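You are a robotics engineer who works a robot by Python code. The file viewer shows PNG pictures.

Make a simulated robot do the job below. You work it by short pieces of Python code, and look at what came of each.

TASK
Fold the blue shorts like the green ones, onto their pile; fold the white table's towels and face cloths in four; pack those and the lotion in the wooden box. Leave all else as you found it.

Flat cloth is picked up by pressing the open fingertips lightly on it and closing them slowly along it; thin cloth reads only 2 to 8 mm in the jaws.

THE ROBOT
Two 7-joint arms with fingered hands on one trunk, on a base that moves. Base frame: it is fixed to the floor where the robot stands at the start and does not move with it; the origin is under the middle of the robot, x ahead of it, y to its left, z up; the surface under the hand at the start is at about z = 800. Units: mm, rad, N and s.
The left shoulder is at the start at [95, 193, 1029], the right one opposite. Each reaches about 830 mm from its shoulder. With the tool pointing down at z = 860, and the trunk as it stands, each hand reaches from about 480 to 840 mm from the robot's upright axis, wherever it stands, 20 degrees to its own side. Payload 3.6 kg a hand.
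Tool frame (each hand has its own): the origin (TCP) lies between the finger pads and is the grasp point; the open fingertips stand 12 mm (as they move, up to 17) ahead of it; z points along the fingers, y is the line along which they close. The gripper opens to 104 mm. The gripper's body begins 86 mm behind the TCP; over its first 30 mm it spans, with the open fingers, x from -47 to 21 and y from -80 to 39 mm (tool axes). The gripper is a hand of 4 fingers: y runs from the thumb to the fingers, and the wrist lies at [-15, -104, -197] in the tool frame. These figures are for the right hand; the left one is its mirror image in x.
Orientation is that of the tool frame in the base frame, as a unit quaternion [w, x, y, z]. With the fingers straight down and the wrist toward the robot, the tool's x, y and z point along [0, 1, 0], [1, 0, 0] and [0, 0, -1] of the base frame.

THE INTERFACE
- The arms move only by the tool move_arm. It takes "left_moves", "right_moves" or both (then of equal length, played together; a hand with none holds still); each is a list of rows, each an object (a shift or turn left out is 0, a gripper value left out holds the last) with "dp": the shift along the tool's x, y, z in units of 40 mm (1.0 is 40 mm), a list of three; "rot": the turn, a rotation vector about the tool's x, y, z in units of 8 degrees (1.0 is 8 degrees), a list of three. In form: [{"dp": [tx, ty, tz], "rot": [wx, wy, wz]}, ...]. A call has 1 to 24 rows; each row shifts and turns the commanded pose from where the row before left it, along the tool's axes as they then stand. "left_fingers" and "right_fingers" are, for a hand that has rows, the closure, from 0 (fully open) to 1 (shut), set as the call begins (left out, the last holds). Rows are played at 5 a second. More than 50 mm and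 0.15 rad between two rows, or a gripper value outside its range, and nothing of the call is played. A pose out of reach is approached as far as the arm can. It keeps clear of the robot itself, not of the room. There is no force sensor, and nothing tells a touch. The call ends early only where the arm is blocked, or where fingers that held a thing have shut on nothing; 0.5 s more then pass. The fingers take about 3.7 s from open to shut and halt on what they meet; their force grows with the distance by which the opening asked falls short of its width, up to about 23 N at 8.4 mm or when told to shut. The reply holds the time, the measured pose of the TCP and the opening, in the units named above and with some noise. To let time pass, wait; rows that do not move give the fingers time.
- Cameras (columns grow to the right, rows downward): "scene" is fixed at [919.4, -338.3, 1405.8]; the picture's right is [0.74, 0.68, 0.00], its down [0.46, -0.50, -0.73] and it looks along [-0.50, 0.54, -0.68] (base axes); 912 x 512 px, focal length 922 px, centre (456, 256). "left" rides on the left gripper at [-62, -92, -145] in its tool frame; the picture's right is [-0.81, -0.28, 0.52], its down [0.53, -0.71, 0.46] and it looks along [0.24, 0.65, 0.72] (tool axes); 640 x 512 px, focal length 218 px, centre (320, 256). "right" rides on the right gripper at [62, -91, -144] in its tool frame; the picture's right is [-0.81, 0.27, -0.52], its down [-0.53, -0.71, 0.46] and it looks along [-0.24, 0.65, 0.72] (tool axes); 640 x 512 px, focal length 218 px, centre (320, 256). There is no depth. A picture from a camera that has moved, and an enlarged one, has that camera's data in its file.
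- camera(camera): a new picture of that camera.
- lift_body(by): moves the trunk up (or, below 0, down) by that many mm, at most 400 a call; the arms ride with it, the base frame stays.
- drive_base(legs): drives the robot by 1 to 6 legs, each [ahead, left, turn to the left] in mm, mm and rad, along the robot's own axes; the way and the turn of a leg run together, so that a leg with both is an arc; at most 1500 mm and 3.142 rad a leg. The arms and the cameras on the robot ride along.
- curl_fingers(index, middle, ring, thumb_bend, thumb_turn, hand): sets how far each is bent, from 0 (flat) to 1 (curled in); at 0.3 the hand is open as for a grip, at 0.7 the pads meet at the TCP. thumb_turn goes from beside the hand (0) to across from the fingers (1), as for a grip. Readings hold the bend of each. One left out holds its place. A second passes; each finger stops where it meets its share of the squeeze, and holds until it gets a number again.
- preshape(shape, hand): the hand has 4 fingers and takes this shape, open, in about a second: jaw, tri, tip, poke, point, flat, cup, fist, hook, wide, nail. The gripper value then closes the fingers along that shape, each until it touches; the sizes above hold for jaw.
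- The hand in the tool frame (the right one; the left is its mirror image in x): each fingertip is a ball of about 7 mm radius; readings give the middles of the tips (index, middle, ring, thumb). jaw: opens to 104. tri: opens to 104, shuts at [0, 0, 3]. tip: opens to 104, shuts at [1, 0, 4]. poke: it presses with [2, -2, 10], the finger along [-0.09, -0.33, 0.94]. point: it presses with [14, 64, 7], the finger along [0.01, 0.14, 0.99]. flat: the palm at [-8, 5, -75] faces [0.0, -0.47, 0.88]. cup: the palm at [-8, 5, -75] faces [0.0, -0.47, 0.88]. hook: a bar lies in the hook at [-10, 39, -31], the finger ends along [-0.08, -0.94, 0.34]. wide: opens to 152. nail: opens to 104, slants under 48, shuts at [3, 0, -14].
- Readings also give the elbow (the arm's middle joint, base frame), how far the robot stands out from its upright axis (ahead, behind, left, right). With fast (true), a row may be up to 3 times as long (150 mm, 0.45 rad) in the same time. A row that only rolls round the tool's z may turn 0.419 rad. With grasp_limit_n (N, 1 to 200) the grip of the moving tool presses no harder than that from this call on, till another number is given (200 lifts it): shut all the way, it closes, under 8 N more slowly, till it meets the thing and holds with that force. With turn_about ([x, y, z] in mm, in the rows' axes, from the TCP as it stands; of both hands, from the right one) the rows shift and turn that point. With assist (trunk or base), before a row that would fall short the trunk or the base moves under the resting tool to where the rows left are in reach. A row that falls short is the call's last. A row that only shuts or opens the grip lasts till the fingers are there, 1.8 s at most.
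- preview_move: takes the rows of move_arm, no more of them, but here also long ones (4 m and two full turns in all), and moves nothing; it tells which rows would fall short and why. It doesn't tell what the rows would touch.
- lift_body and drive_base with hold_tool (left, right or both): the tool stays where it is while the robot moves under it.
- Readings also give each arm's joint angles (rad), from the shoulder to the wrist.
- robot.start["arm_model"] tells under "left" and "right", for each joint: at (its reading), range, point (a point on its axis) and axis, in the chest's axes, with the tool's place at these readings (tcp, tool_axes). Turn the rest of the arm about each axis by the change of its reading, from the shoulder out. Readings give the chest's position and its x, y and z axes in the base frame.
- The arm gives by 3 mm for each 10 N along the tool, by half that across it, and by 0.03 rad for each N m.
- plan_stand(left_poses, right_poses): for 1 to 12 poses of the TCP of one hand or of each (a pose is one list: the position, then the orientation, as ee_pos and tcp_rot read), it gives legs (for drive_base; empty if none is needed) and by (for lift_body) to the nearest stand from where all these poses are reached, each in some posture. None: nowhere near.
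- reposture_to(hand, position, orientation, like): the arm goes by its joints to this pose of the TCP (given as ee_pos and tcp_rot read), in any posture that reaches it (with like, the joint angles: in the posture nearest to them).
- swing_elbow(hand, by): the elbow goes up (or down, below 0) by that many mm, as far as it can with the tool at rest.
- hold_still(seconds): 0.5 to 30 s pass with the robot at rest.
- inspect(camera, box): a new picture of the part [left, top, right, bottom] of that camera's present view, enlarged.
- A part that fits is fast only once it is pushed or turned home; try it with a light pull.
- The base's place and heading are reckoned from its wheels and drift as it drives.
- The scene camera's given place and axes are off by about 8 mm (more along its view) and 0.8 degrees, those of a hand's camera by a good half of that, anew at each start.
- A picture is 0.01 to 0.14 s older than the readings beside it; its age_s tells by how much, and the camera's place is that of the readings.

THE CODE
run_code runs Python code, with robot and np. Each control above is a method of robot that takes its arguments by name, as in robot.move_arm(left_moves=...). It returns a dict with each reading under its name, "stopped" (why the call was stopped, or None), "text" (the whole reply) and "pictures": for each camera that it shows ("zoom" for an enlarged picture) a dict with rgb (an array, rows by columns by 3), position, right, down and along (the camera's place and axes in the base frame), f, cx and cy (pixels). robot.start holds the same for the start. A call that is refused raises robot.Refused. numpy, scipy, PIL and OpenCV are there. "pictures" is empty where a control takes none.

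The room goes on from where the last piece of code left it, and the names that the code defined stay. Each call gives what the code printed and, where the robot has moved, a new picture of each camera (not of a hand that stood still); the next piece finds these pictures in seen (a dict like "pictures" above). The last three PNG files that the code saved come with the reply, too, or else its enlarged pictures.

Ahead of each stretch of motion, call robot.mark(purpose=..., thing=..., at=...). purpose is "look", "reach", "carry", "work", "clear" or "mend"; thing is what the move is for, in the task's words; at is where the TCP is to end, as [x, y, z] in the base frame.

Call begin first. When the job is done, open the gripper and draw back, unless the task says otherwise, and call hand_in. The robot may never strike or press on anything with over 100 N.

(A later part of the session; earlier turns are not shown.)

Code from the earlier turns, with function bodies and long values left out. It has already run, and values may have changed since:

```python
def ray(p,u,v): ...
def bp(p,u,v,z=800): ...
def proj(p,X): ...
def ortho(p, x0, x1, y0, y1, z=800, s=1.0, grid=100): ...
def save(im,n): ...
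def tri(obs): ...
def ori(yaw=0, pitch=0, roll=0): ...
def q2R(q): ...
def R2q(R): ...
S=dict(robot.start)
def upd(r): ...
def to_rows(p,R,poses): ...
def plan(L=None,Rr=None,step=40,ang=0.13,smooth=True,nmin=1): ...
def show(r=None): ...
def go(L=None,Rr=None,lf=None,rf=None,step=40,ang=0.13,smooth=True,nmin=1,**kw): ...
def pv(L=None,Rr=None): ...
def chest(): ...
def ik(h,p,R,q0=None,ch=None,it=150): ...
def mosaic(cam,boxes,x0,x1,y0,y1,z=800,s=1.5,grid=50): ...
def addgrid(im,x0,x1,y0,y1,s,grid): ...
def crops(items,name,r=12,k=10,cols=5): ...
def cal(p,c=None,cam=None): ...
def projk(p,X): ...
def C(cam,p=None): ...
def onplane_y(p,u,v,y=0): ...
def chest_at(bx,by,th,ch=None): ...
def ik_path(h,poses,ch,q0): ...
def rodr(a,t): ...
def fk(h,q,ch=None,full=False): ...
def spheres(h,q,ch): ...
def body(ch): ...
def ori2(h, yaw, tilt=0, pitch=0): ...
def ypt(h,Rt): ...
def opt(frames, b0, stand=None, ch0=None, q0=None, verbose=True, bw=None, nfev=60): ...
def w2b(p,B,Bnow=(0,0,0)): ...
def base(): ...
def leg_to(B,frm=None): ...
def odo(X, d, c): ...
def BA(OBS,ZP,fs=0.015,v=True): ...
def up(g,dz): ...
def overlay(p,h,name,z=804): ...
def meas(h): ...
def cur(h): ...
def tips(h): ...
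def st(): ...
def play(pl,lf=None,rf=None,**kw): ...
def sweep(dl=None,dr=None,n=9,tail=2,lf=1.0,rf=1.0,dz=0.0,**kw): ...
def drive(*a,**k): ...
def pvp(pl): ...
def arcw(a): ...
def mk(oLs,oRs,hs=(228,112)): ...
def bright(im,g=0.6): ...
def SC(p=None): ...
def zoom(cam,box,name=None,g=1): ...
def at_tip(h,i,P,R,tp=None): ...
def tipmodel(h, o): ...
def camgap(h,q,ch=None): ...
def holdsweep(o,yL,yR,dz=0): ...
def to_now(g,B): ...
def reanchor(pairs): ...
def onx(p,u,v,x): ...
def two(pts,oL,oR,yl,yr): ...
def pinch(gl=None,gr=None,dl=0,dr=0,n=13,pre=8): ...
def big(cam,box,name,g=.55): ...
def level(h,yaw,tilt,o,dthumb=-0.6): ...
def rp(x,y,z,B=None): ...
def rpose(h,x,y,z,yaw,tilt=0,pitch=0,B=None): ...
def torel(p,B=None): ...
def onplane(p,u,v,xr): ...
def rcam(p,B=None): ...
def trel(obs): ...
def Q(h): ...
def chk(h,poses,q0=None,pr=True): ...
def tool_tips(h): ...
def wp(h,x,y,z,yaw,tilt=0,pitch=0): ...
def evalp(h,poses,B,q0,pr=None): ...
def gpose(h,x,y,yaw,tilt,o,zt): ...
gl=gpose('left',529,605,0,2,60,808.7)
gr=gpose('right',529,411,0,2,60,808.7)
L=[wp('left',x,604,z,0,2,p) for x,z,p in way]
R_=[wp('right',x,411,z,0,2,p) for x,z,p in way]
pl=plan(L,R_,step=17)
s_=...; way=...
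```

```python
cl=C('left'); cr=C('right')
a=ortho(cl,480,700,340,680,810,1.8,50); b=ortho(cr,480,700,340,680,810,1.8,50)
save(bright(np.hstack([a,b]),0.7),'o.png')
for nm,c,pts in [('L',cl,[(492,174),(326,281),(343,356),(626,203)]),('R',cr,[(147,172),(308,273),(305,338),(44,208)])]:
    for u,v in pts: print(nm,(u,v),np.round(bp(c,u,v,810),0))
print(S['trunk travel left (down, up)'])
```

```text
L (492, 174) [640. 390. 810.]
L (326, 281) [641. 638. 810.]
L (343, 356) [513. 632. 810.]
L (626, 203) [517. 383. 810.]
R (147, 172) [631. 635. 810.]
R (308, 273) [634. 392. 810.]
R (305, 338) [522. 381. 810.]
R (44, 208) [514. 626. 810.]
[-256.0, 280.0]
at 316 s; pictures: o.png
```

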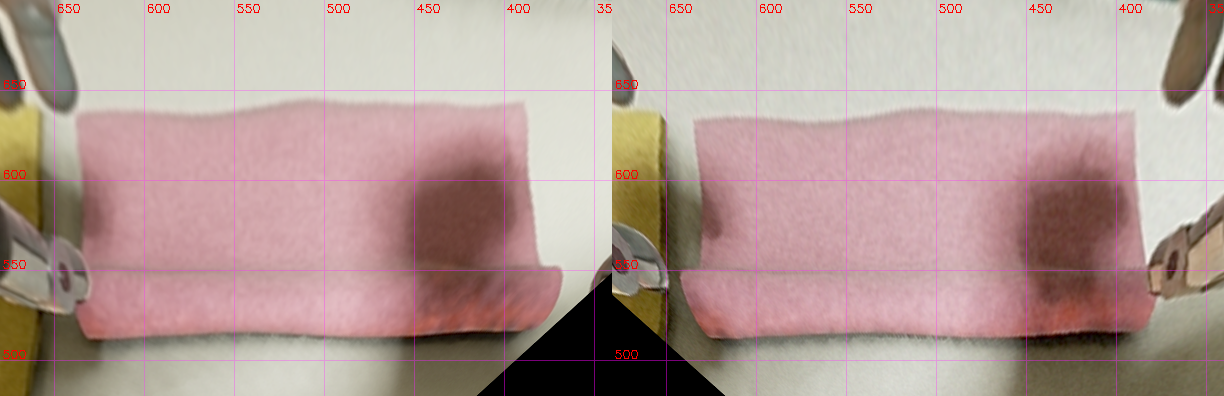

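```python
gr=gpose('right',571,514,90,4,73,811.8)
R_=[wp('right',530,440,890,35,2,10),wp('right',562,500,865,78,4,3),up(gr,14)]
L=[wp('left',520,700,905,0,0,12),wp('left',525,790,912,0,0,5),wp('left',528,850,915,0,0,0)]
o=chk('left',L); o=chk('right',R_)
pl=plan(L,R_,step=25,ang=0.14)
robot.mark(purpose='reach',thing='pink face cloth',at=list(map(float,gr[0])))
if pvp(pl):
    play(pl,lf=0.42,rf=0.3)
    pinch(None,gr,0,0,n=13,pre=5)
    print(tool_tips('right'))
    b2=zoom('right',[200,200,420,376]); a3=zoom('scene',[560,30,860,230])
    save(bright(b2['rgb'],0.6),'z.png'); save(bright(a3['rgb'],0.8),'zs.png')
```

```text
l [595. 170. 905.] [ 2.1   0.98 -1.29  2.03  0.95 -1.22  0.92] 0.0 0.0 [ 172.  911. 1017.] 95.0
l [616. 258. 912.] [ 2.15  1.06 -1.27  1.78  1.22 -1.19  0.56] 0.0 0.0 [ 149.  923. 1028.] 95.0
l [629. 316. 915.] [ 2.19  1.06 -1.27  1.55  1.36 -1.23  0.32] 0.1 0.0 [ 151.  922. 1033.] 95.0
r [558. -88. 890.] [ 2.57  0.86 -1.87  2.1   1.05 -0.93  1.04] 0.0 0.0 [ 338.   80. 1100.] 95.0
r [600. -34. 865.] [ 2.42  0.62 -1.79  1.55  1.92 -0.79 -0.38] 0.0 0.0 [ 379.  148. 1079.] 94.0
r [612. -22. 829.] [ 2.29  0.52 -1.72  1.35  2.04 -0.9  -0.74] 0.0 0.0 [ 393.  180. 1048.] 90.0
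13 rows; every row is in reach
left [528.1 849.6 915.4] d [0. 0. 0.] [-0.2  0.2  0.5] open 58.0 j [2.157, 1.056, -1.232, 1.557, 1.34, -1.243, 0.314]
   tips [[565.8, 843.4, 911.4], [565.2, 860.1, 911.5], [566.0, 877.7, 915.7], [490.5, 849.8, 911.7]]
right [571.4 513.8 816.9] d [ 0.4 -0.2  1.6] [90.1  3.7  0.9] open 71.4 j [2.244, 0.517, -1.682, 1.34, 2.0, -0.918, -0.74]
   tips [[566.0, 556.8, 813.4], [582.3, 556.4, 815.3], [598.9, 558.0, 819.0], [571.6, 469.2, 812.8]]
t 320.0 base [-34.9 426.9  10.3] stopped None
left [527.9 849.5 915.6] d [0. 0. 0.] [-0.2  0.2  0.5] open 58.0 j [2.157, 1.058, -1.232, 1.559, 1.34, -1.243, 0.314]
   tips [[565.6, 843.3, 911.6], [565.0, 860.0, 911.7], [565.8, 877.6, 915.9], [490.3, 849.7, 911.9]]
right [571.8 514.4 818. ] d [0.8 0.4 2.7] [90.1  3.8  1. ] open 0.0 j [2.246, 0.515, -1.682, 1.337, 2.0, -0.918, -0.74]
   tips [[566.8, 516.4, 814.0], [584.8, 516.1, 813.3], [599.5, 513.8, 819.8], [571.7, 497.6, 815.5]]
t 326.0 base [-34.9 426.9  10.3] stopped None
[[-6.1, 37.7, 4.3], [10.6, 37.0, 4.2], [28.2, 37.8, 0.1], [0.1, -37.6, 3.4]] [[5.3, 1.9, 3.7], [-12.7, 1.6, 5.6], [-27.8, -0.6, 0.0], [0.3, -16.8, 2.2]]
[[  5.3   1.9   3.7]
 [-12.7   1.6   5.6]
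 [-27.8  -0.6  -0. ]
 [  0.3 -16.8   2.2]]
at 326 s; pictures: scene, right, left, z.png, zs.png
```

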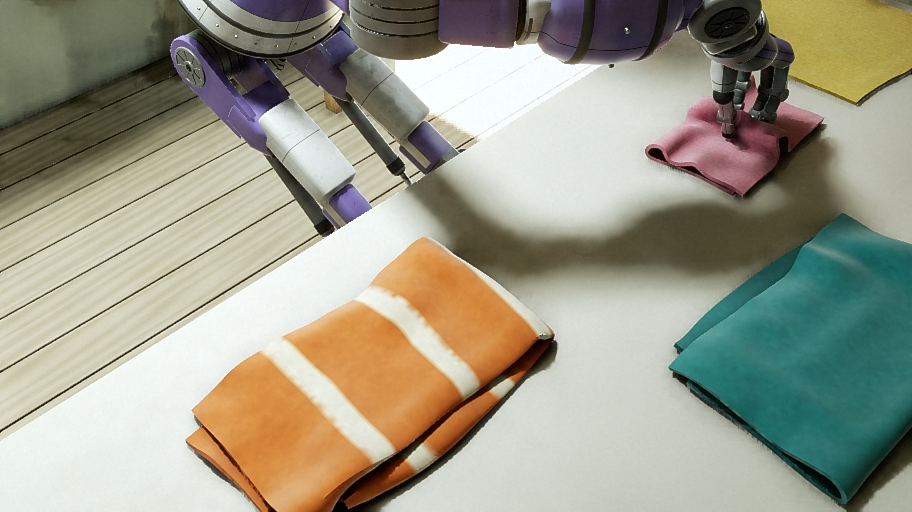

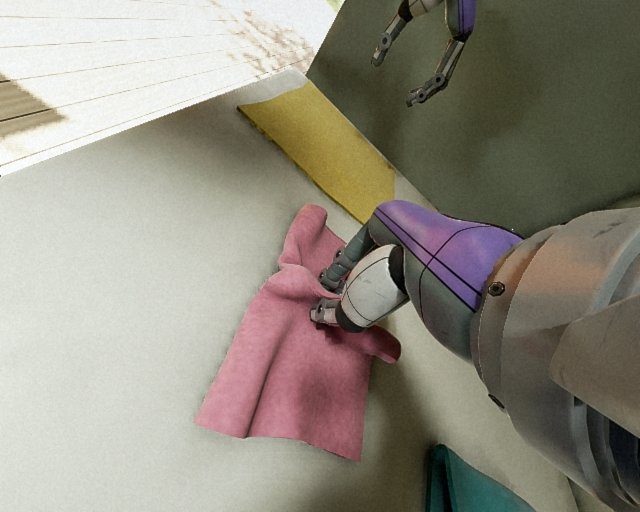

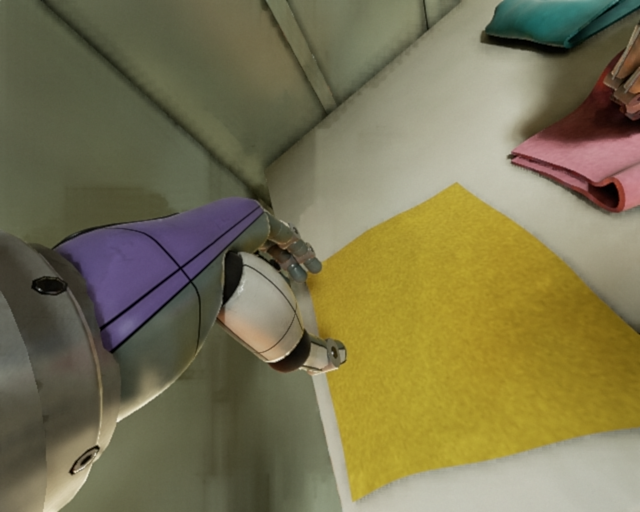

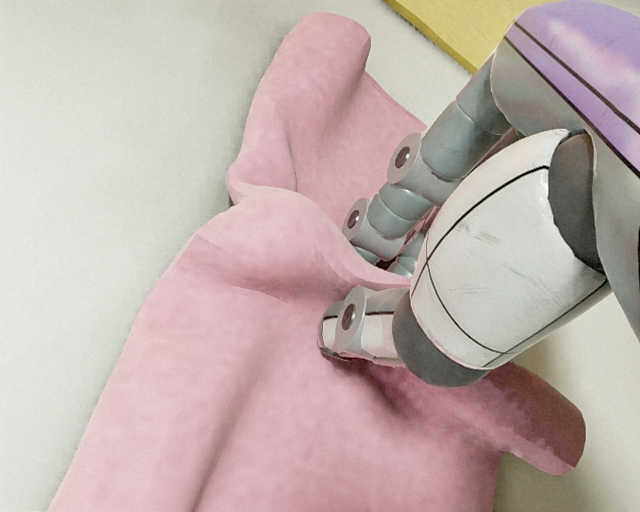

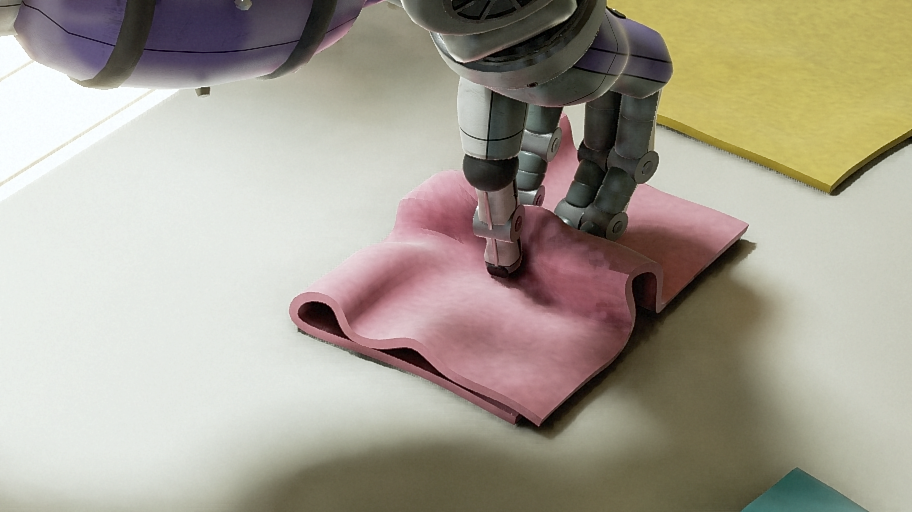

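```python
W=[wp('right',572,514,860,90,3,2),wp('right',574,505,910,90,1,8),wp('right',576,475,928,90,0,15)]
pl=plan(None,W,step=20)
robot.mark(purpose='work',thing='pink face cloth',at=list(map(float,W[-1][0])))
if pvp(pl): play(pl)
show()
b2=zoom('right',[200,220,420,396]); a3=zoom('scene',[620,0,912,200]); c3=zoom('left',[480,0,640,128])
save(bright(np.hstack([c3['rgb'],b2['rgb']]),0.6),'z.png'); save(bright(a3['rgb'],0.7),'zs.png')
```

```text
7 rows; every row is in reach
left [528.2, 849.7, 915.3] [0.002, 0.708, 0.706, 0.003] open 58.0 j [2.154, 1.058, -1.232, 1.557, 1.34, -1.241, 0.314] elb [151.0, 922.0, 1030.0]
right [577.5, 475.8, 928.1] [-0.002, -0.001, 0.992, 0.129] open 0.0 j [2.258, 0.667, -1.45, 1.306, 2.227, -1.086, -0.869] elb [378.0, 136.0, 1046.0]
t 327.9 base [-34.9, 426.9, 0.179] chest [39.8, 444.1, 1041.1] stopped None
at 329 s; pictures: scene, right, z.png, zs.png
```

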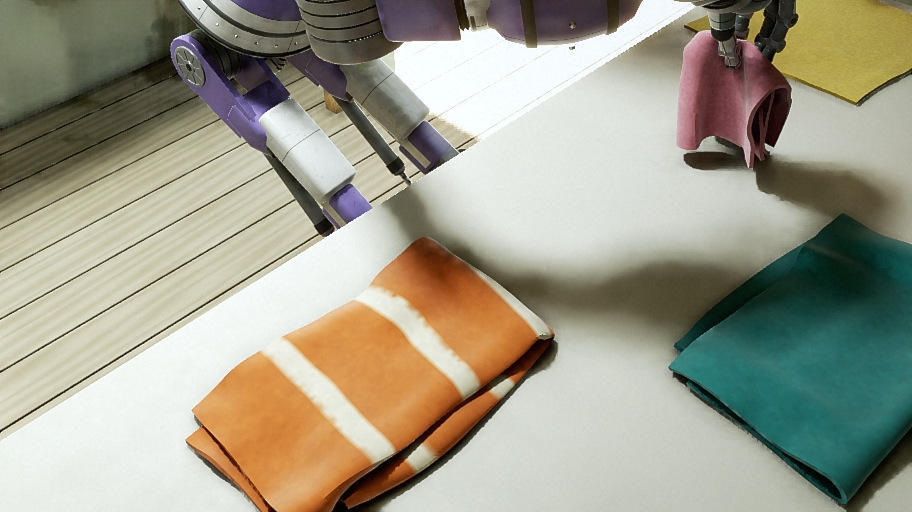

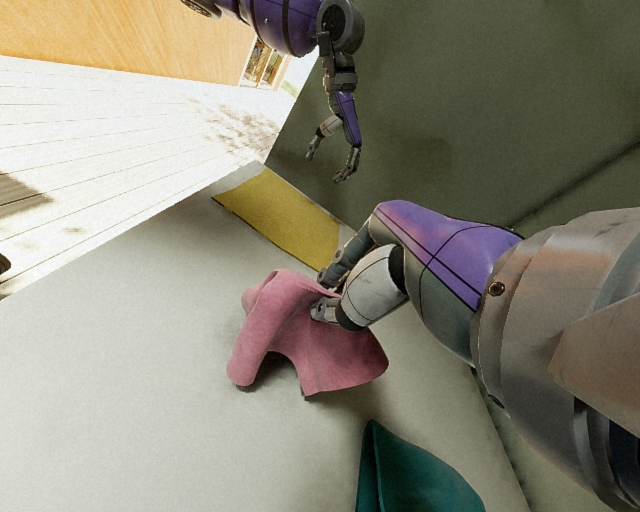

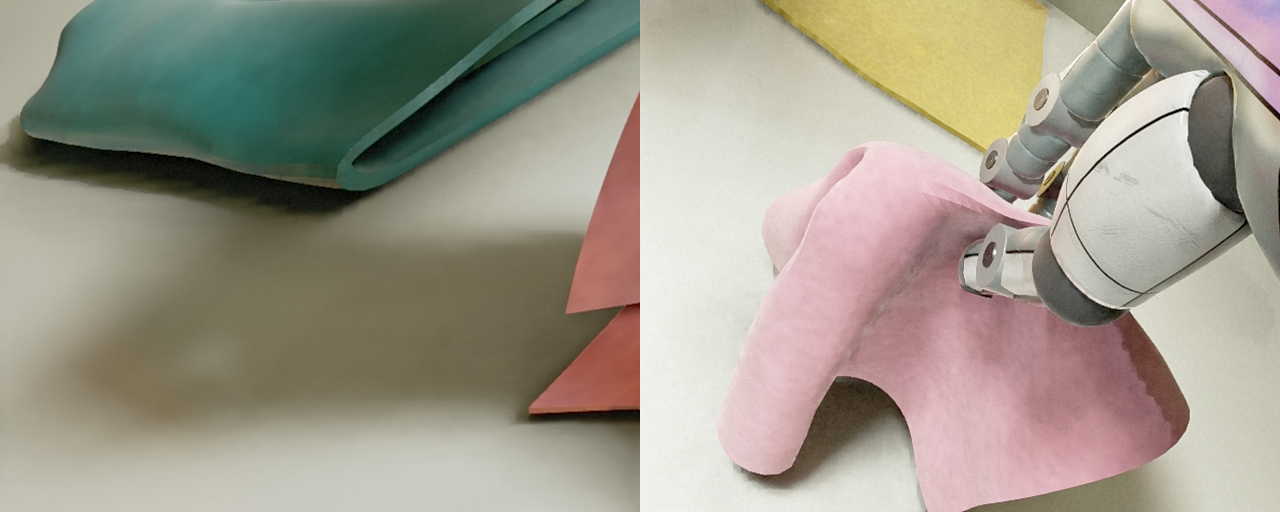

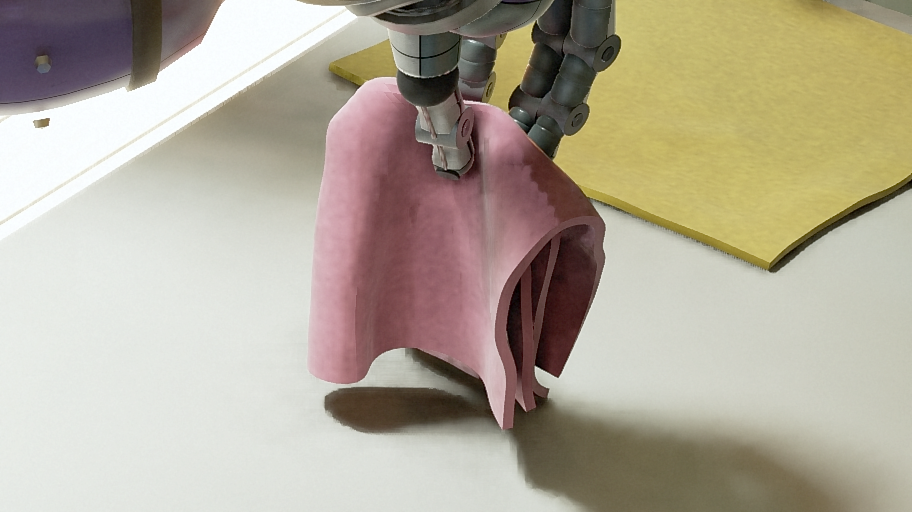

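```python
W=[wp('right',578,420,942,90,0,5),wp('right',578,320,942,90,0,-20),wp('right',578,275,930,90,0,-38)]
chk('right',W)
pl=plan(None,W,step=24,ang=0.12)
robot.mark(purpose='work',thing='pink face cloth',at=[578.,440.,830.])
if pvp(pl): play(pl)
show()
b2=zoom('right',[200,220,420,396]); a3=zoom('scene',[480,60,780,300])
save(bright(b2['rgb'],0.6),'z.png'); save(bright(a3['rgb'],0.7),'zs.png')
```

```text
r [ 602. -116.  942.] [ 2.36  0.71 -1.51  1.29  2.17 -1.25 -0.84] 0.0 0.0 [ 370.  124. 1072.] 74.0
r [ 584. -214.  942.] [ 2.52  0.7  -1.66  1.24  1.98 -1.55 -0.83] 0.0 0.0 [ 363.  124. 1106.] 57.0
r [ 576. -259.  930.] [ 2.56  0.65 -1.79  1.25  1.82 -1.67 -0.81] 0.1 0.0 [ 366.  138. 1116.] 51.0
10 rows; every row is in reach
left [528.2, 849.5, 915.3] [0.002, 0.708, 0.706, 0.003] open 58.0 j [2.154, 1.058, -1.232, 1.557, 1.34, -1.241, 0.314] elb [151.0, 922.0, 1030.0]
right [577.9, 275.2, 929.7] [0.003, 0.0, 0.946, -0.324] open 0.0 j [2.58, 0.654, -1.815, 1.26, 1.84, -1.656, -0.815] elb [365.0, 137.0, 1119.0]
t 332.5 base [-34.9, 426.9, 0.179] chest [39.9, 444.0, 1040.9] stopped None
at 333 s; pictures: scene, right, z.png, zs.png
```

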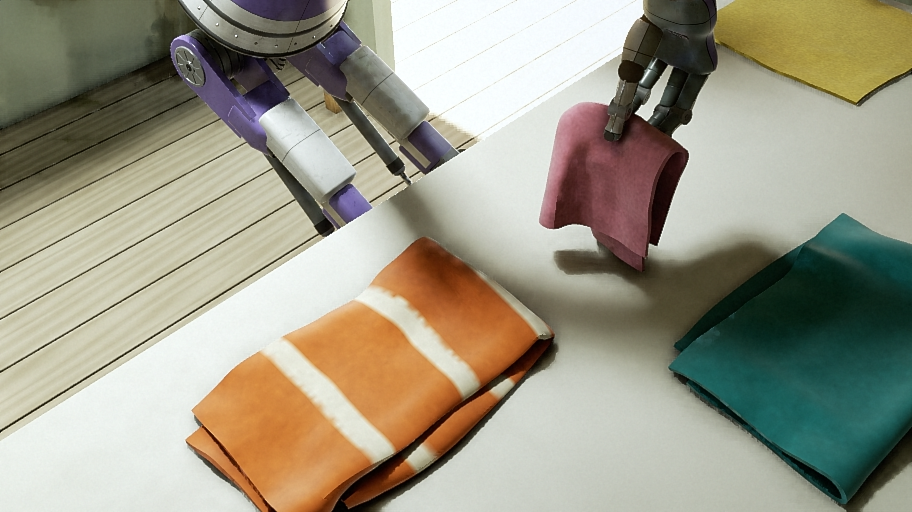

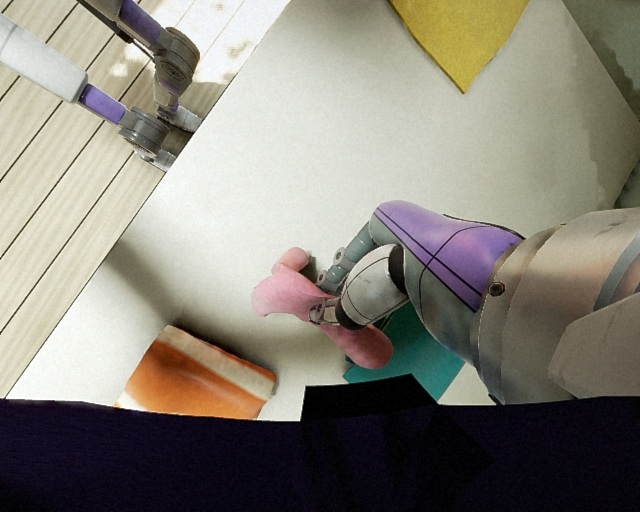

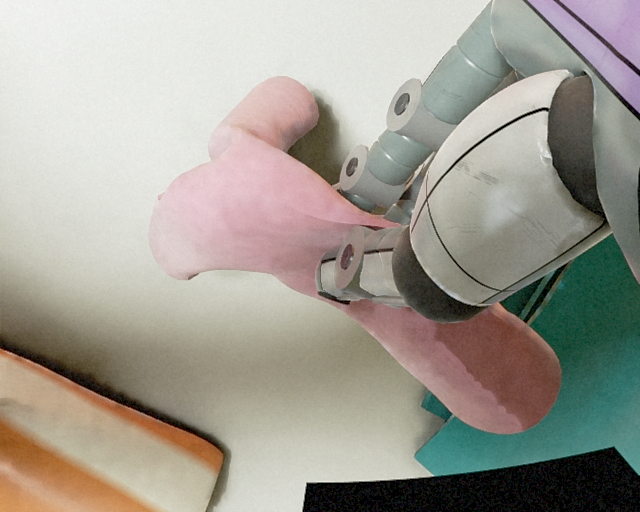

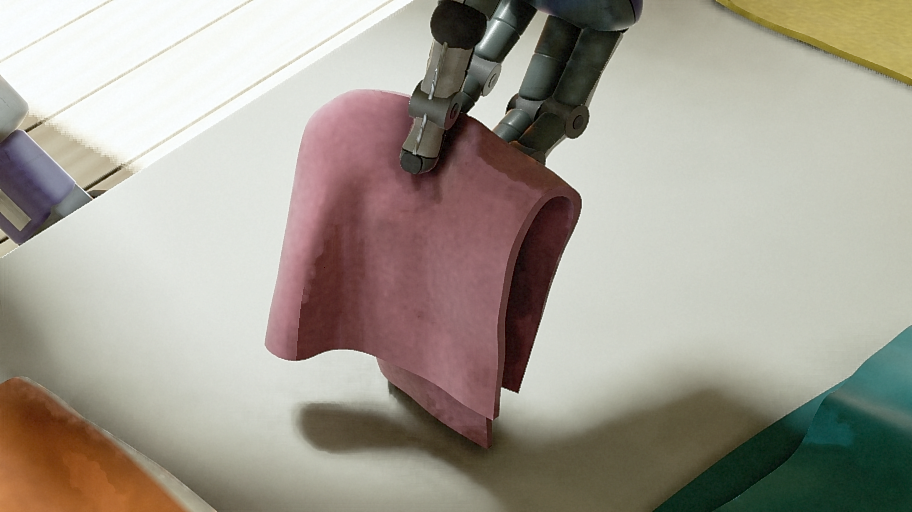

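```python
a3=zoom('scene',[540,120,720,285]); save(bright(a3['rgb'],0.5),'zs.png')
c3=zoom('left',[520,0,640,96]); save(bright(c3['rgb'],0.6),'z.png')
print(a3['rgb'].shape, tool_tips('right'))
```

```text
(512, 912, 3) [[  6.8  -0.3   2.7]
 [-13.5   1.6   4.9]
 [-28.4   0.3  -0. ]
 [ -0.4 -17.    4. ]]
at 333 s; pictures: zs.png, z.png
```

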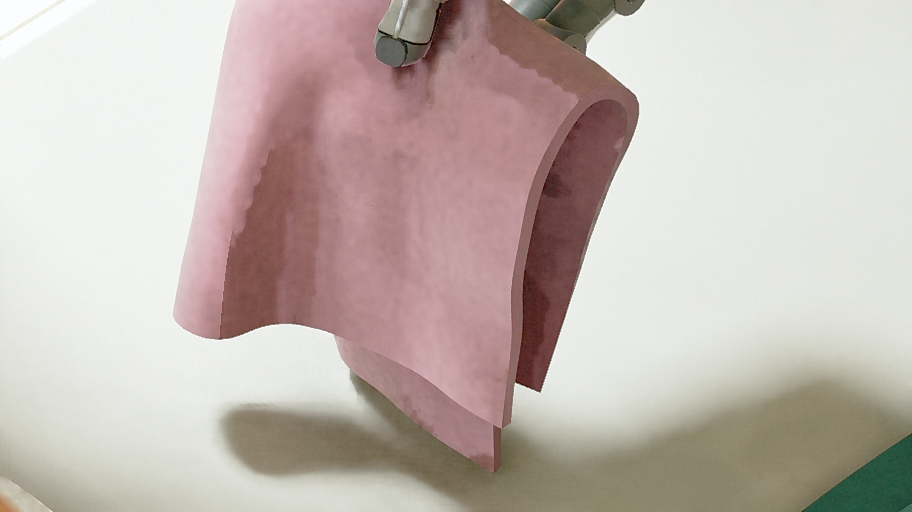

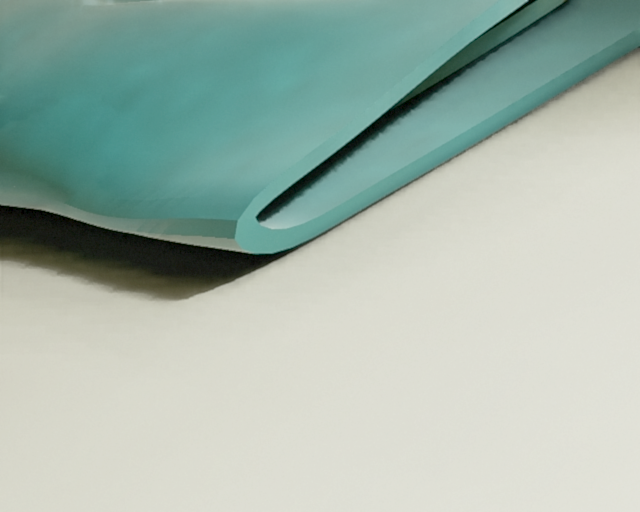

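```python
sc=SC(seen['scene']); T=np.array(tips('right'))
print('thumb',T[3],proj(a3,T[3])[0],' seen at (392,48)')
off=bp(a3,392,48,T[3][2])-T[3]; print(off)
for nm,(u,v) in dict(outer_p=(540,392),outer_m=(508,425),inner=(497,472),tube_p=(347,365),tube_m=(200,335),apex=(610,90)).items():
    print(nm,[np.round(bp(a3,u,v,z)-off) for z in (802,815,830,845,905,920)])
print([np.round(bp(b2,295,100,z)) for z in (802,815,830)], 'tube m',[np.round(bp(b2,185,275,z)) for z in (815,830,845)],'far apex',[np.round(bp(b2,545,400,z)) for z in (890,905,920)])
```

```text
thumb [578.28964778 259.31804029 936.96440158] [430.69430524  36.43745984]  seen at (392,48)
[ -4.86218114 -12.00116006   0.        ]
outer_p [array([623., 302., 802.]), array([629., 289., 815.]), array([637., 274., 830.]), array([645., 259., 845.]), array([675., 199., 905.]), array([683., 183., 920.])]
outer_m [array([624., 283., 802.]), array([631., 270., 815.]), array([638., 255., 830.]), array([646., 241., 845.]), array([676., 182., 905.]), array([684., 168., 920.])]
inner [array([634., 263., 802.]), array([640., 250., 815.]), array([647., 236., 830.]), array([655., 222., 845.]), array([684., 166., 905.]), array([691., 152., 920.])]
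tube_p [array([570., 271., 802.]), array([578., 259., 815.]), array([587., 244., 830.]), array([595., 230., 845.]), array([631., 173., 905.]), array([640., 158., 920.])]
tube_m [array([526., 250., 802.]), array([535., 238., 815.]), array([545., 224., 830.]), array([555., 211., 845.]), array([594., 155., 905.]), array([604., 142., 920.])]
apex [array([551., 454., 802.]), array([559., 437., 815.]), array([568., 419., 830.]), array([578., 400., 845.]), array([615., 324., 905.]), array([624., 306., 920.])]
[array([562., 297., 802.]), array([560., 297., 815.]), array([557., 296., 830.])] tube m [array([561., 202., 815.]), array([558., 206., 830.]), array([555., 211., 845.])] far apex [array([698., 247., 890.]), array([685., 250., 905.]), array([671., 253., 920.])]
at 333 s; pictures: none, as the robot has not moved
```

```python
W=[wp('right',578,y,z,90,0,p) for y,z,p in [(288,920,-38),(312,912,-38),(348,888,-39),(386,856,-40),(414,833,-42)]]
pl=plan(None,W,step=16)
if pvp(pl): play(pl)
show()
b2=zoom('right',[180,220,420,412]); a3=zoom('scene',[560,80,840,280])
save(bright(b2['rgb'],0.6),'z.png'); save(bright(a3['rgb'],0.6),'zs.png')
```

```text
11 rows; every row is in reach
left [528.2, 849.4, 915.5] [0.001, 0.708, 0.706, 0.004] open 58.0 j [2.155, 1.056, -1.232, 1.559, 1.34, -1.243, 0.314] elb [151.0, 922.0, 1029.0]
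right [577.0, 413.1, 832.5] [-0.001, 0.002, 0.933, -0.359] open 0.0 j [2.379, 0.281, -1.838, 1.079, 1.77, -1.531, -0.625] elb [400.0, 253.0, 1074.0]
t 335.9 base [-34.9, 426.9, 0.179] chest [39.9, 443.9, 1040.3] stopped None
at 336 s; pictures: scene, right, z.png, zs.png
```

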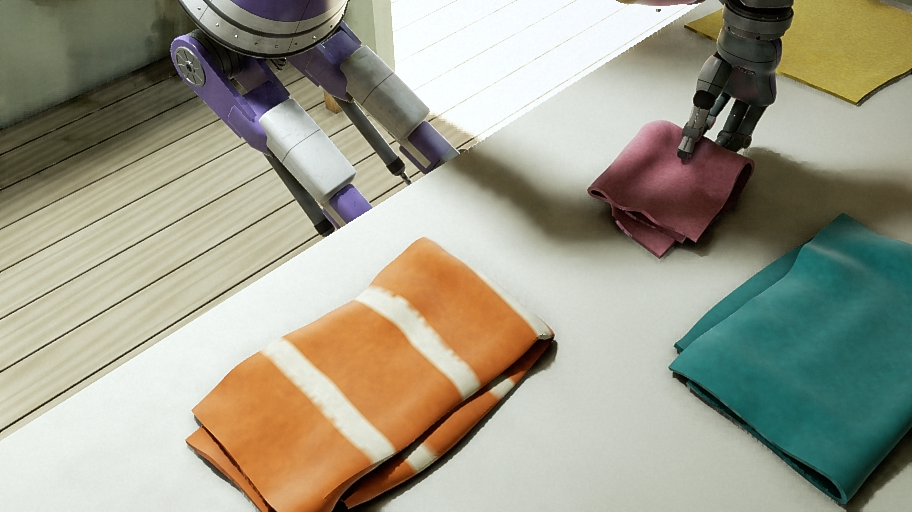

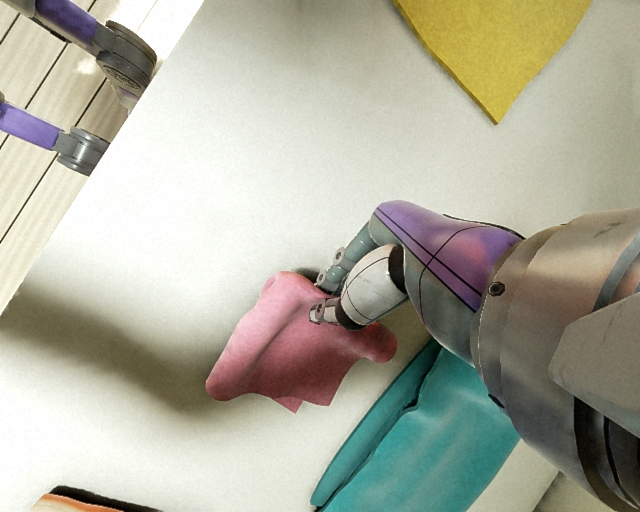

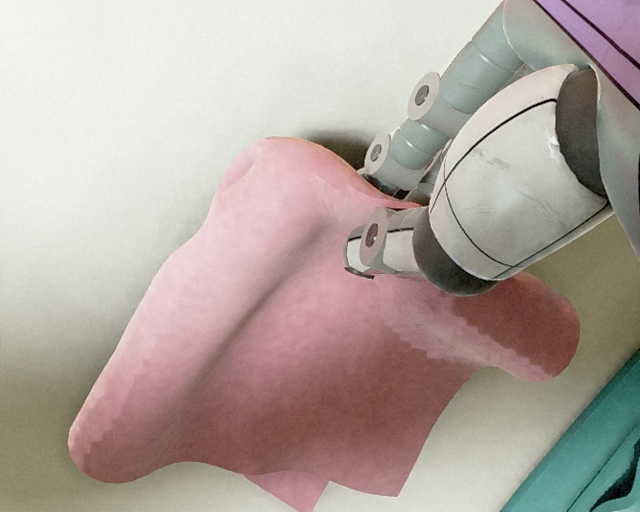

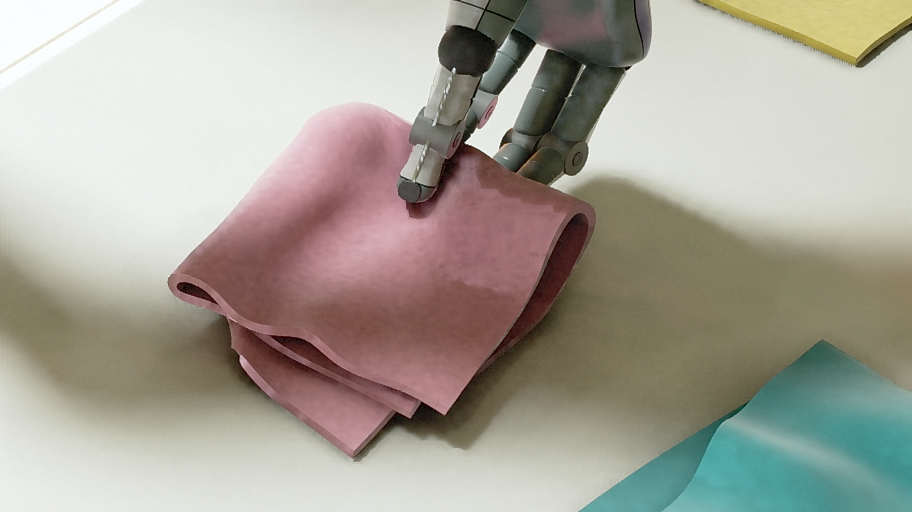

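```python
robot.mark(purpose='clear',thing='pink face cloth',at=[560.,500.,900.])
go(None,[wp('right',577,418,828,90,0,-42)],step=8)
play(plan(None,[wp('right',577,420,830,90,0,-42),wp('right',577,428,835,90,0,-40)],step=3,nmin=7),rf=0.66)
go(None,[wp('right',576,452,850,90,0,-33),wp('right',566,475,895,80,0,-15)],step=20)
show()
b2=zoom('right',[130,260,410,484]); a3=zoom('scene',[560,90,840,290])
save(bright(b2['rgb'],0.6),'z.png'); save(bright(a3['rgb'],0.6),'zs.png')
```

```text
left [528.2, 849.7, 915.0] [0.002, 0.708, 0.706, 0.003] open 58.0 j [2.164, 1.059, -1.248, 1.557, 1.346, -1.234, 0.316] elb [150.0, 922.0, 1031.0]
right [565.6, 474.9, 895.8] [-0.01, 0.084, 0.988, -0.128] open 37.0 j [2.436, 0.459, -1.684, 1.279, 1.929, -1.265, -0.429] elb [391.0, 198.0, 1093.0]
t 339.7 base [-34.9, 426.9, 0.179] chest [39.9, 444.1, 1041.2] stopped None
at 340 s; pictures: scene, right, z.png, zs.png
```

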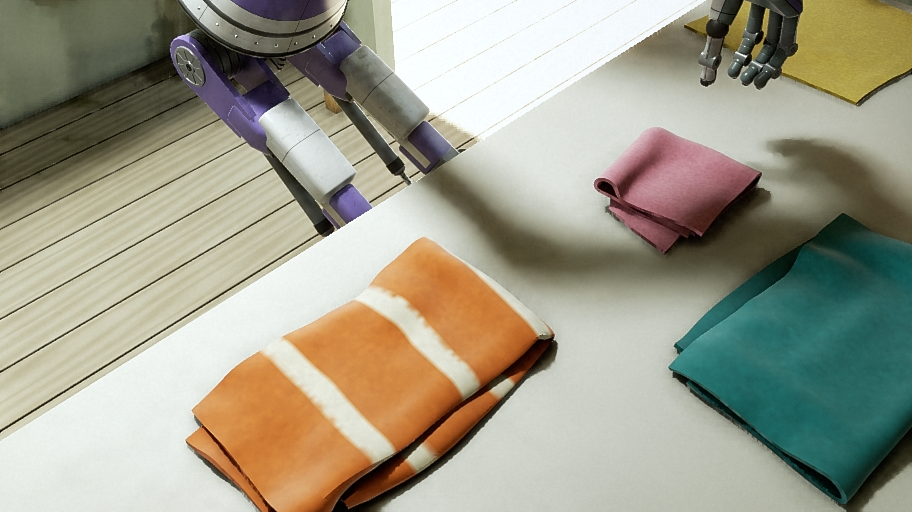

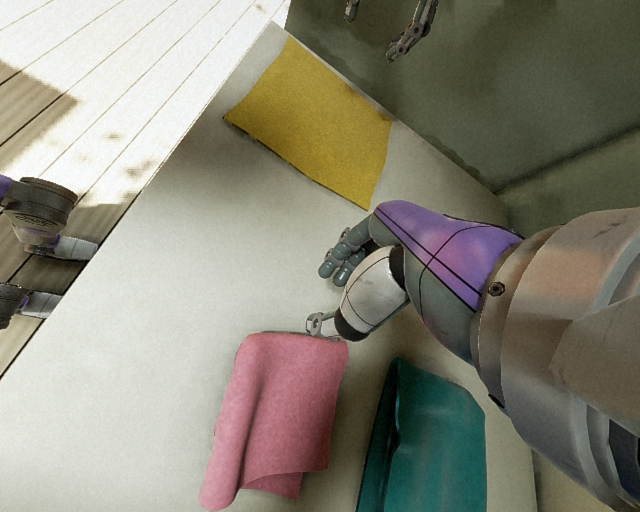

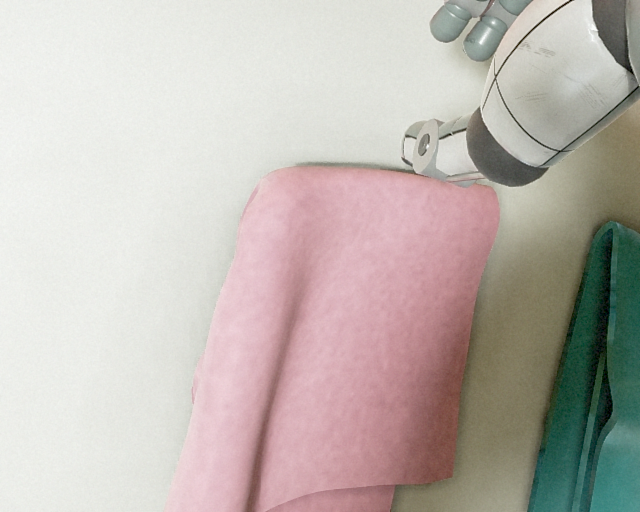

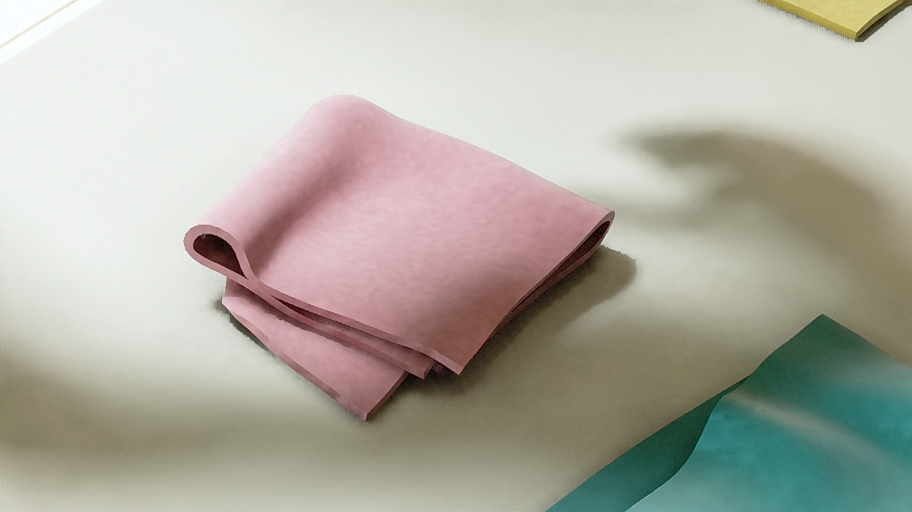

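```python
cr=C('right')
# re-anchor the scene camera with the yellow cloth's corners as the hand cameras see them now
yl=[bp(cr,224,117,804),bp(cr,369,209,804),bp(cr,289,37,804),bp(cr,392,121,804)]
print(np.round(yl))
sc=SC(seen['scene']); print(np.round(bp(sc,858,101,804)),np.round(bp(sc,684,26,804)))
a4=zoom('scene',[590,150,770,260]); b4=zoom('right',[190,400,330,512])
save(bright(a4['rgb'],0.45),'zs.png'); save(bright(b4['rgb'],0.7),'z.png')
```

```text
[[396. 679. 804.]
 [646. 664. 804.]
 [411. 922. 804.]
 [659. 908. 804.]]
[651. 662. 804.] [401. 676. 804.]
at 340 s; pictures: zs.png, z.png
```

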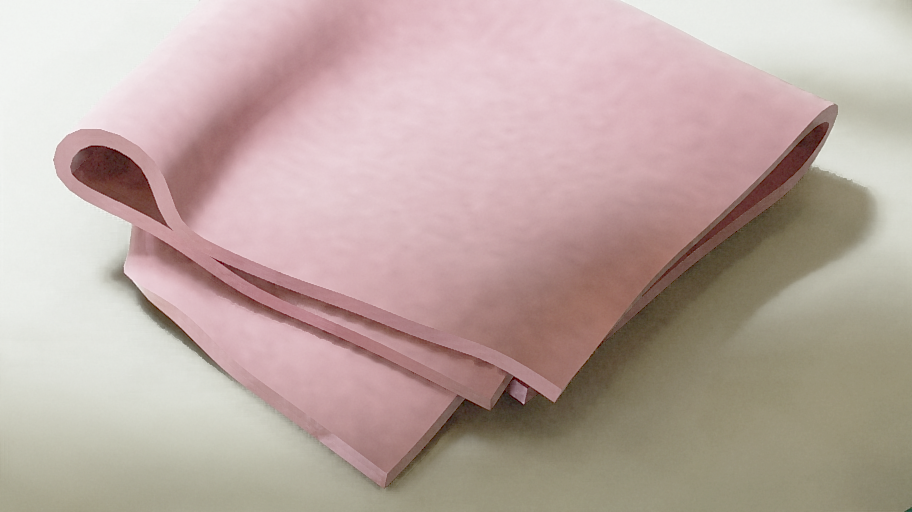

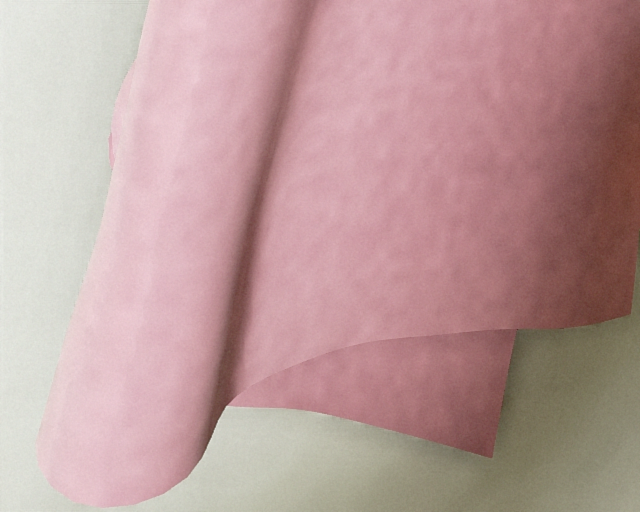

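```python
o3=np.array([5,-2,0.])
for nm,s,r in [('top outer',(556,400),(632,314)),('bottom inner',(387,485),(493,456)),('top tube',(100,165),(105,490))]:
    X,e=tri([(a4,*s),(b4,*r)]); print(nm,np.round(X),e)
for nm,s in dict(top_inner=(490,405),bot_outer=(526,402),bot_tube=(128,272),fold_far=(835,110),bot_inner=(387,485),top_outer=(556,400)).items():
    print(nm,[np.round(bp(a4,*s,z)-o3) for z in (804,815,825,835)])
a=ortho(cr,480,700,260,460,820,2.5,50); save(bright(a,0.8),'o.png')
```

```text
top outer [650. 323. 814.] [array([17.4, -2.3]), array([-14.4,   8.1])]
bottom inner [631. 291. 800.] [array([14.8, -0.3]), array([-13. ,   8.1])]
top tube [543. 302. 831.] [array([10.9,  2. ]), array([-15.6,   9.5])]
top_inner [array([628., 322., 804.]), array([634., 310., 815.]), array([638., 300., 825.]), array([643., 289., 835.])]
bot_outer [array([633., 328., 804.]), array([639., 316., 815.]), array([643., 306., 825.]), array([648., 295., 835.])]
bot_tube [array([545., 305., 804.]), array([552., 294., 815.]), array([558., 284., 825.]), array([564., 273., 835.])]
fold_far [array([631., 463., 804.]), array([636., 449., 815.]), array([641., 436., 825.]), array([646., 423., 835.])]
bot_inner [array([626., 286., 804.]), array([631., 275., 815.]), array([636., 265., 825.]), array([641., 255., 835.])]
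top_outer [array([638., 333., 804.]), array([643., 321., 815.]), array([648., 310., 825.]), array([652., 300., 835.])]
at 340 s; pictures: o.png
```

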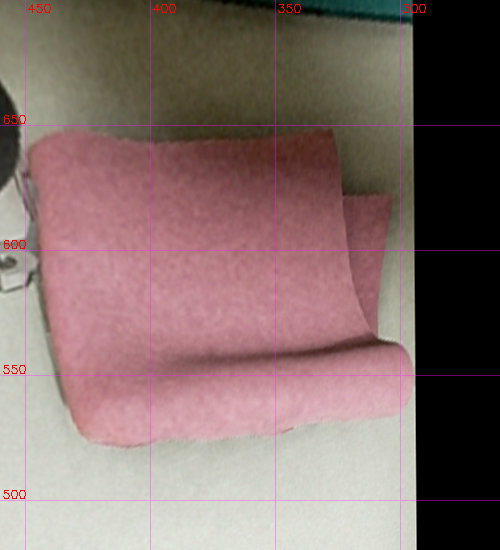

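```python
pl_=robot.camera(camera='left')['pictures']['left']; cl=C('left',pl_)
a=ortho(cl,360,700,620,960,805,1.6,50); b=ortho(cr,360,700,620,960,805,1.6,50)
save(bright(np.hstack([a,b]),0.7),'o.png')
for u,v in [(458,183),(352,502),(306,275),(560,268),(335,400),(639,430),(500,458),(385,218)]: print((u,v),np.round(bp(cl,u,v,805)))
```

```text
(458, 183) [643. 660. 805.]
(352, 502) [406. 927. 805.]
(306, 275) [654. 905. 805.]
(560, 268) [501. 668. 805.]
(335, 400) [482. 916. 805.]
(639, 430) [398. 716. 805.]
(500, 458) [405. 798. 805.]
(385, 218) [662. 757. 805.]
at 340 s; pictures: o.png
```

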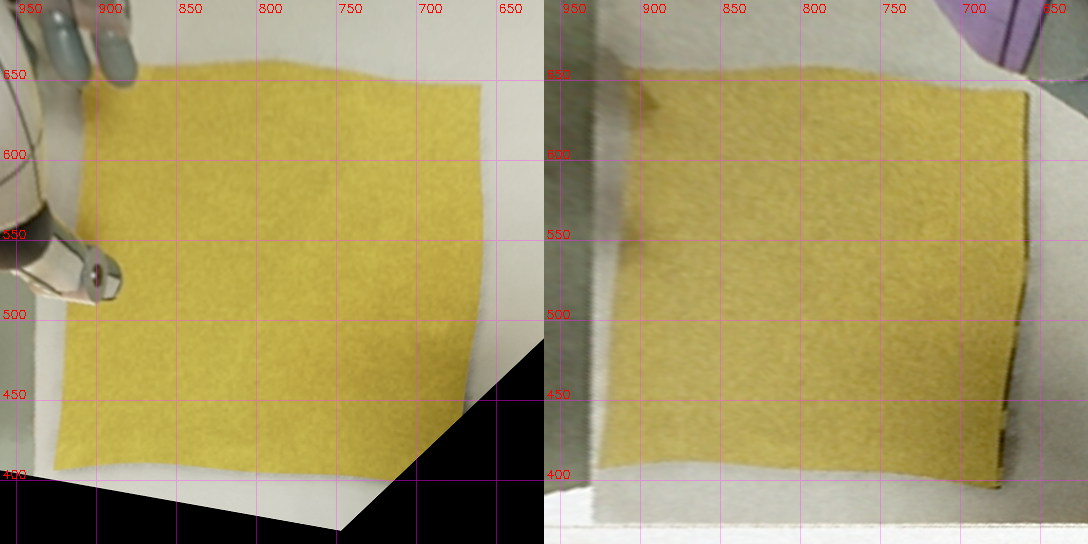

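```python
gl=gpose('left',534,887,-3,2,60,808.7); gr=gpose('right',525,692,-3,2,60,808.7)
R_=[wp('right',550,560,895,45,1,-5),wp('right',530,660,868,8,2,0),up(gr,12)]
L=[wp('left',530,868,905,-1,1,0),wp('left',533,884,868,-2,2,0),up(gl,12)]
chk('left',L); chk('right',R_)
pl=plan(L,R_,step=26,ang=0.14)
robot.mark(purpose='reach',thing='yellow face cloth',at=list(map(float,gr[0])))
if pvp(pl):
    play(pl,lf=0.42,rf=0.42)
    pinch(gl,gr,0,0,n=11,pre=5)
```

```text
l [634. 333. 905.] [ 2.15  1.06 -1.25  1.51  1.36 -1.21  0.24] 0.0 0.0 [ 149.  923. 1028.] 95.0
l [640. 349. 868.] [ 2.08  1.08 -1.27  1.47  1.35 -1.12  0.18] 0.0 0.0 [ 145.  924. 1016.] 95.0
l [642. 351. 824.] [ 1.99  1.09 -1.29  1.47  1.33 -1.    0.16] 0.0 0.0 [ 139.  926. 1001.] 95.0
r [599.  27. 895.] [ 2.56  0.36 -1.85  1.52  1.59 -0.97  0.6 ] 0.0 0.0 [ 386.  224. 1126.] 95.0
r [597. 129. 868.] [ 2.59 -0.09 -1.96  1.32  1.38 -1.21  1.51] 0.1 0.0 [ 366.  363. 1133.] 95.0
r [598. 161. 824.] [ 2.48 -0.29 -2.02  1.1   1.38 -1.29  1.67] 0.0 0.0 [ 350.  419. 1097.] 95.0
12 rows; every row is in reach
left [533.5 886.7 814.4] d [-0.5 -0.3  2. ] [-2.6  2.   0.7] open 58.2 j [1.988, 1.089, -1.318, 1.473, 1.323, -0.974, 0.173]
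   tips [[570.9, 879.0, 810.3], [571.0, 895.7, 811.0], [572.5, 913.1, 815.8], [496.0, 888.6, 810.6]]
right [525.6 691.8 813.7] d [ 0.6 -0.2  1.2] [-3.   2.   0.9] open 59.1 j [2.334, -0.243, -1.833, 1.091, 1.148, -1.412, 1.635]
   tips [[563.0, 695.8, 810.0], [561.3, 678.8, 812.4], [562.0, 661.9, 815.3], [488.1, 694.7, 810.1]]
t 343.3 base [-34.9 426.9  10.3] stopped None
left [532.5 886.2 815.1] d [-1.5 -0.8  2.7] [-2.8  1.9  0.8] open 0.0 j [1.984, 1.094, -1.314, 1.475, 1.33, -0.97, 0.168]
   tips [[535.6, 879.7, 810.5], [538.0, 895.9, 811.8], [535.1, 914.1, 814.1], [518.6, 887.3, 811.0]]
right [525.3 692.4 815.2] d [0.3 0.4 2.7] [-3.   1.8  0.9] open 0.0 j [2.335, -0.243, -1.831, 1.093, 1.148, -1.412, 1.635]
   tips [[529.9, 697.7, 810.7], [528.2, 683.2, 810.8], [523.5, 664.3, 815.0], [511.3, 692.9, 811.2]]
t 348.5 base [-34.9 426.9  10.3] stopped None
[[-6.5, 3.3, 4.4], [9.8, 5.0, 3.7], [27.9, 1.2, 1.9], [0.3, -14.0, 3.9]] [[5.7, 4.2, 4.4], [-8.9, 3.3, 4.7], [-28.1, -0.3, 1.1], [-0.1, -14.1, 3.8]]
at 349 s; pictures: scene, right, left
```

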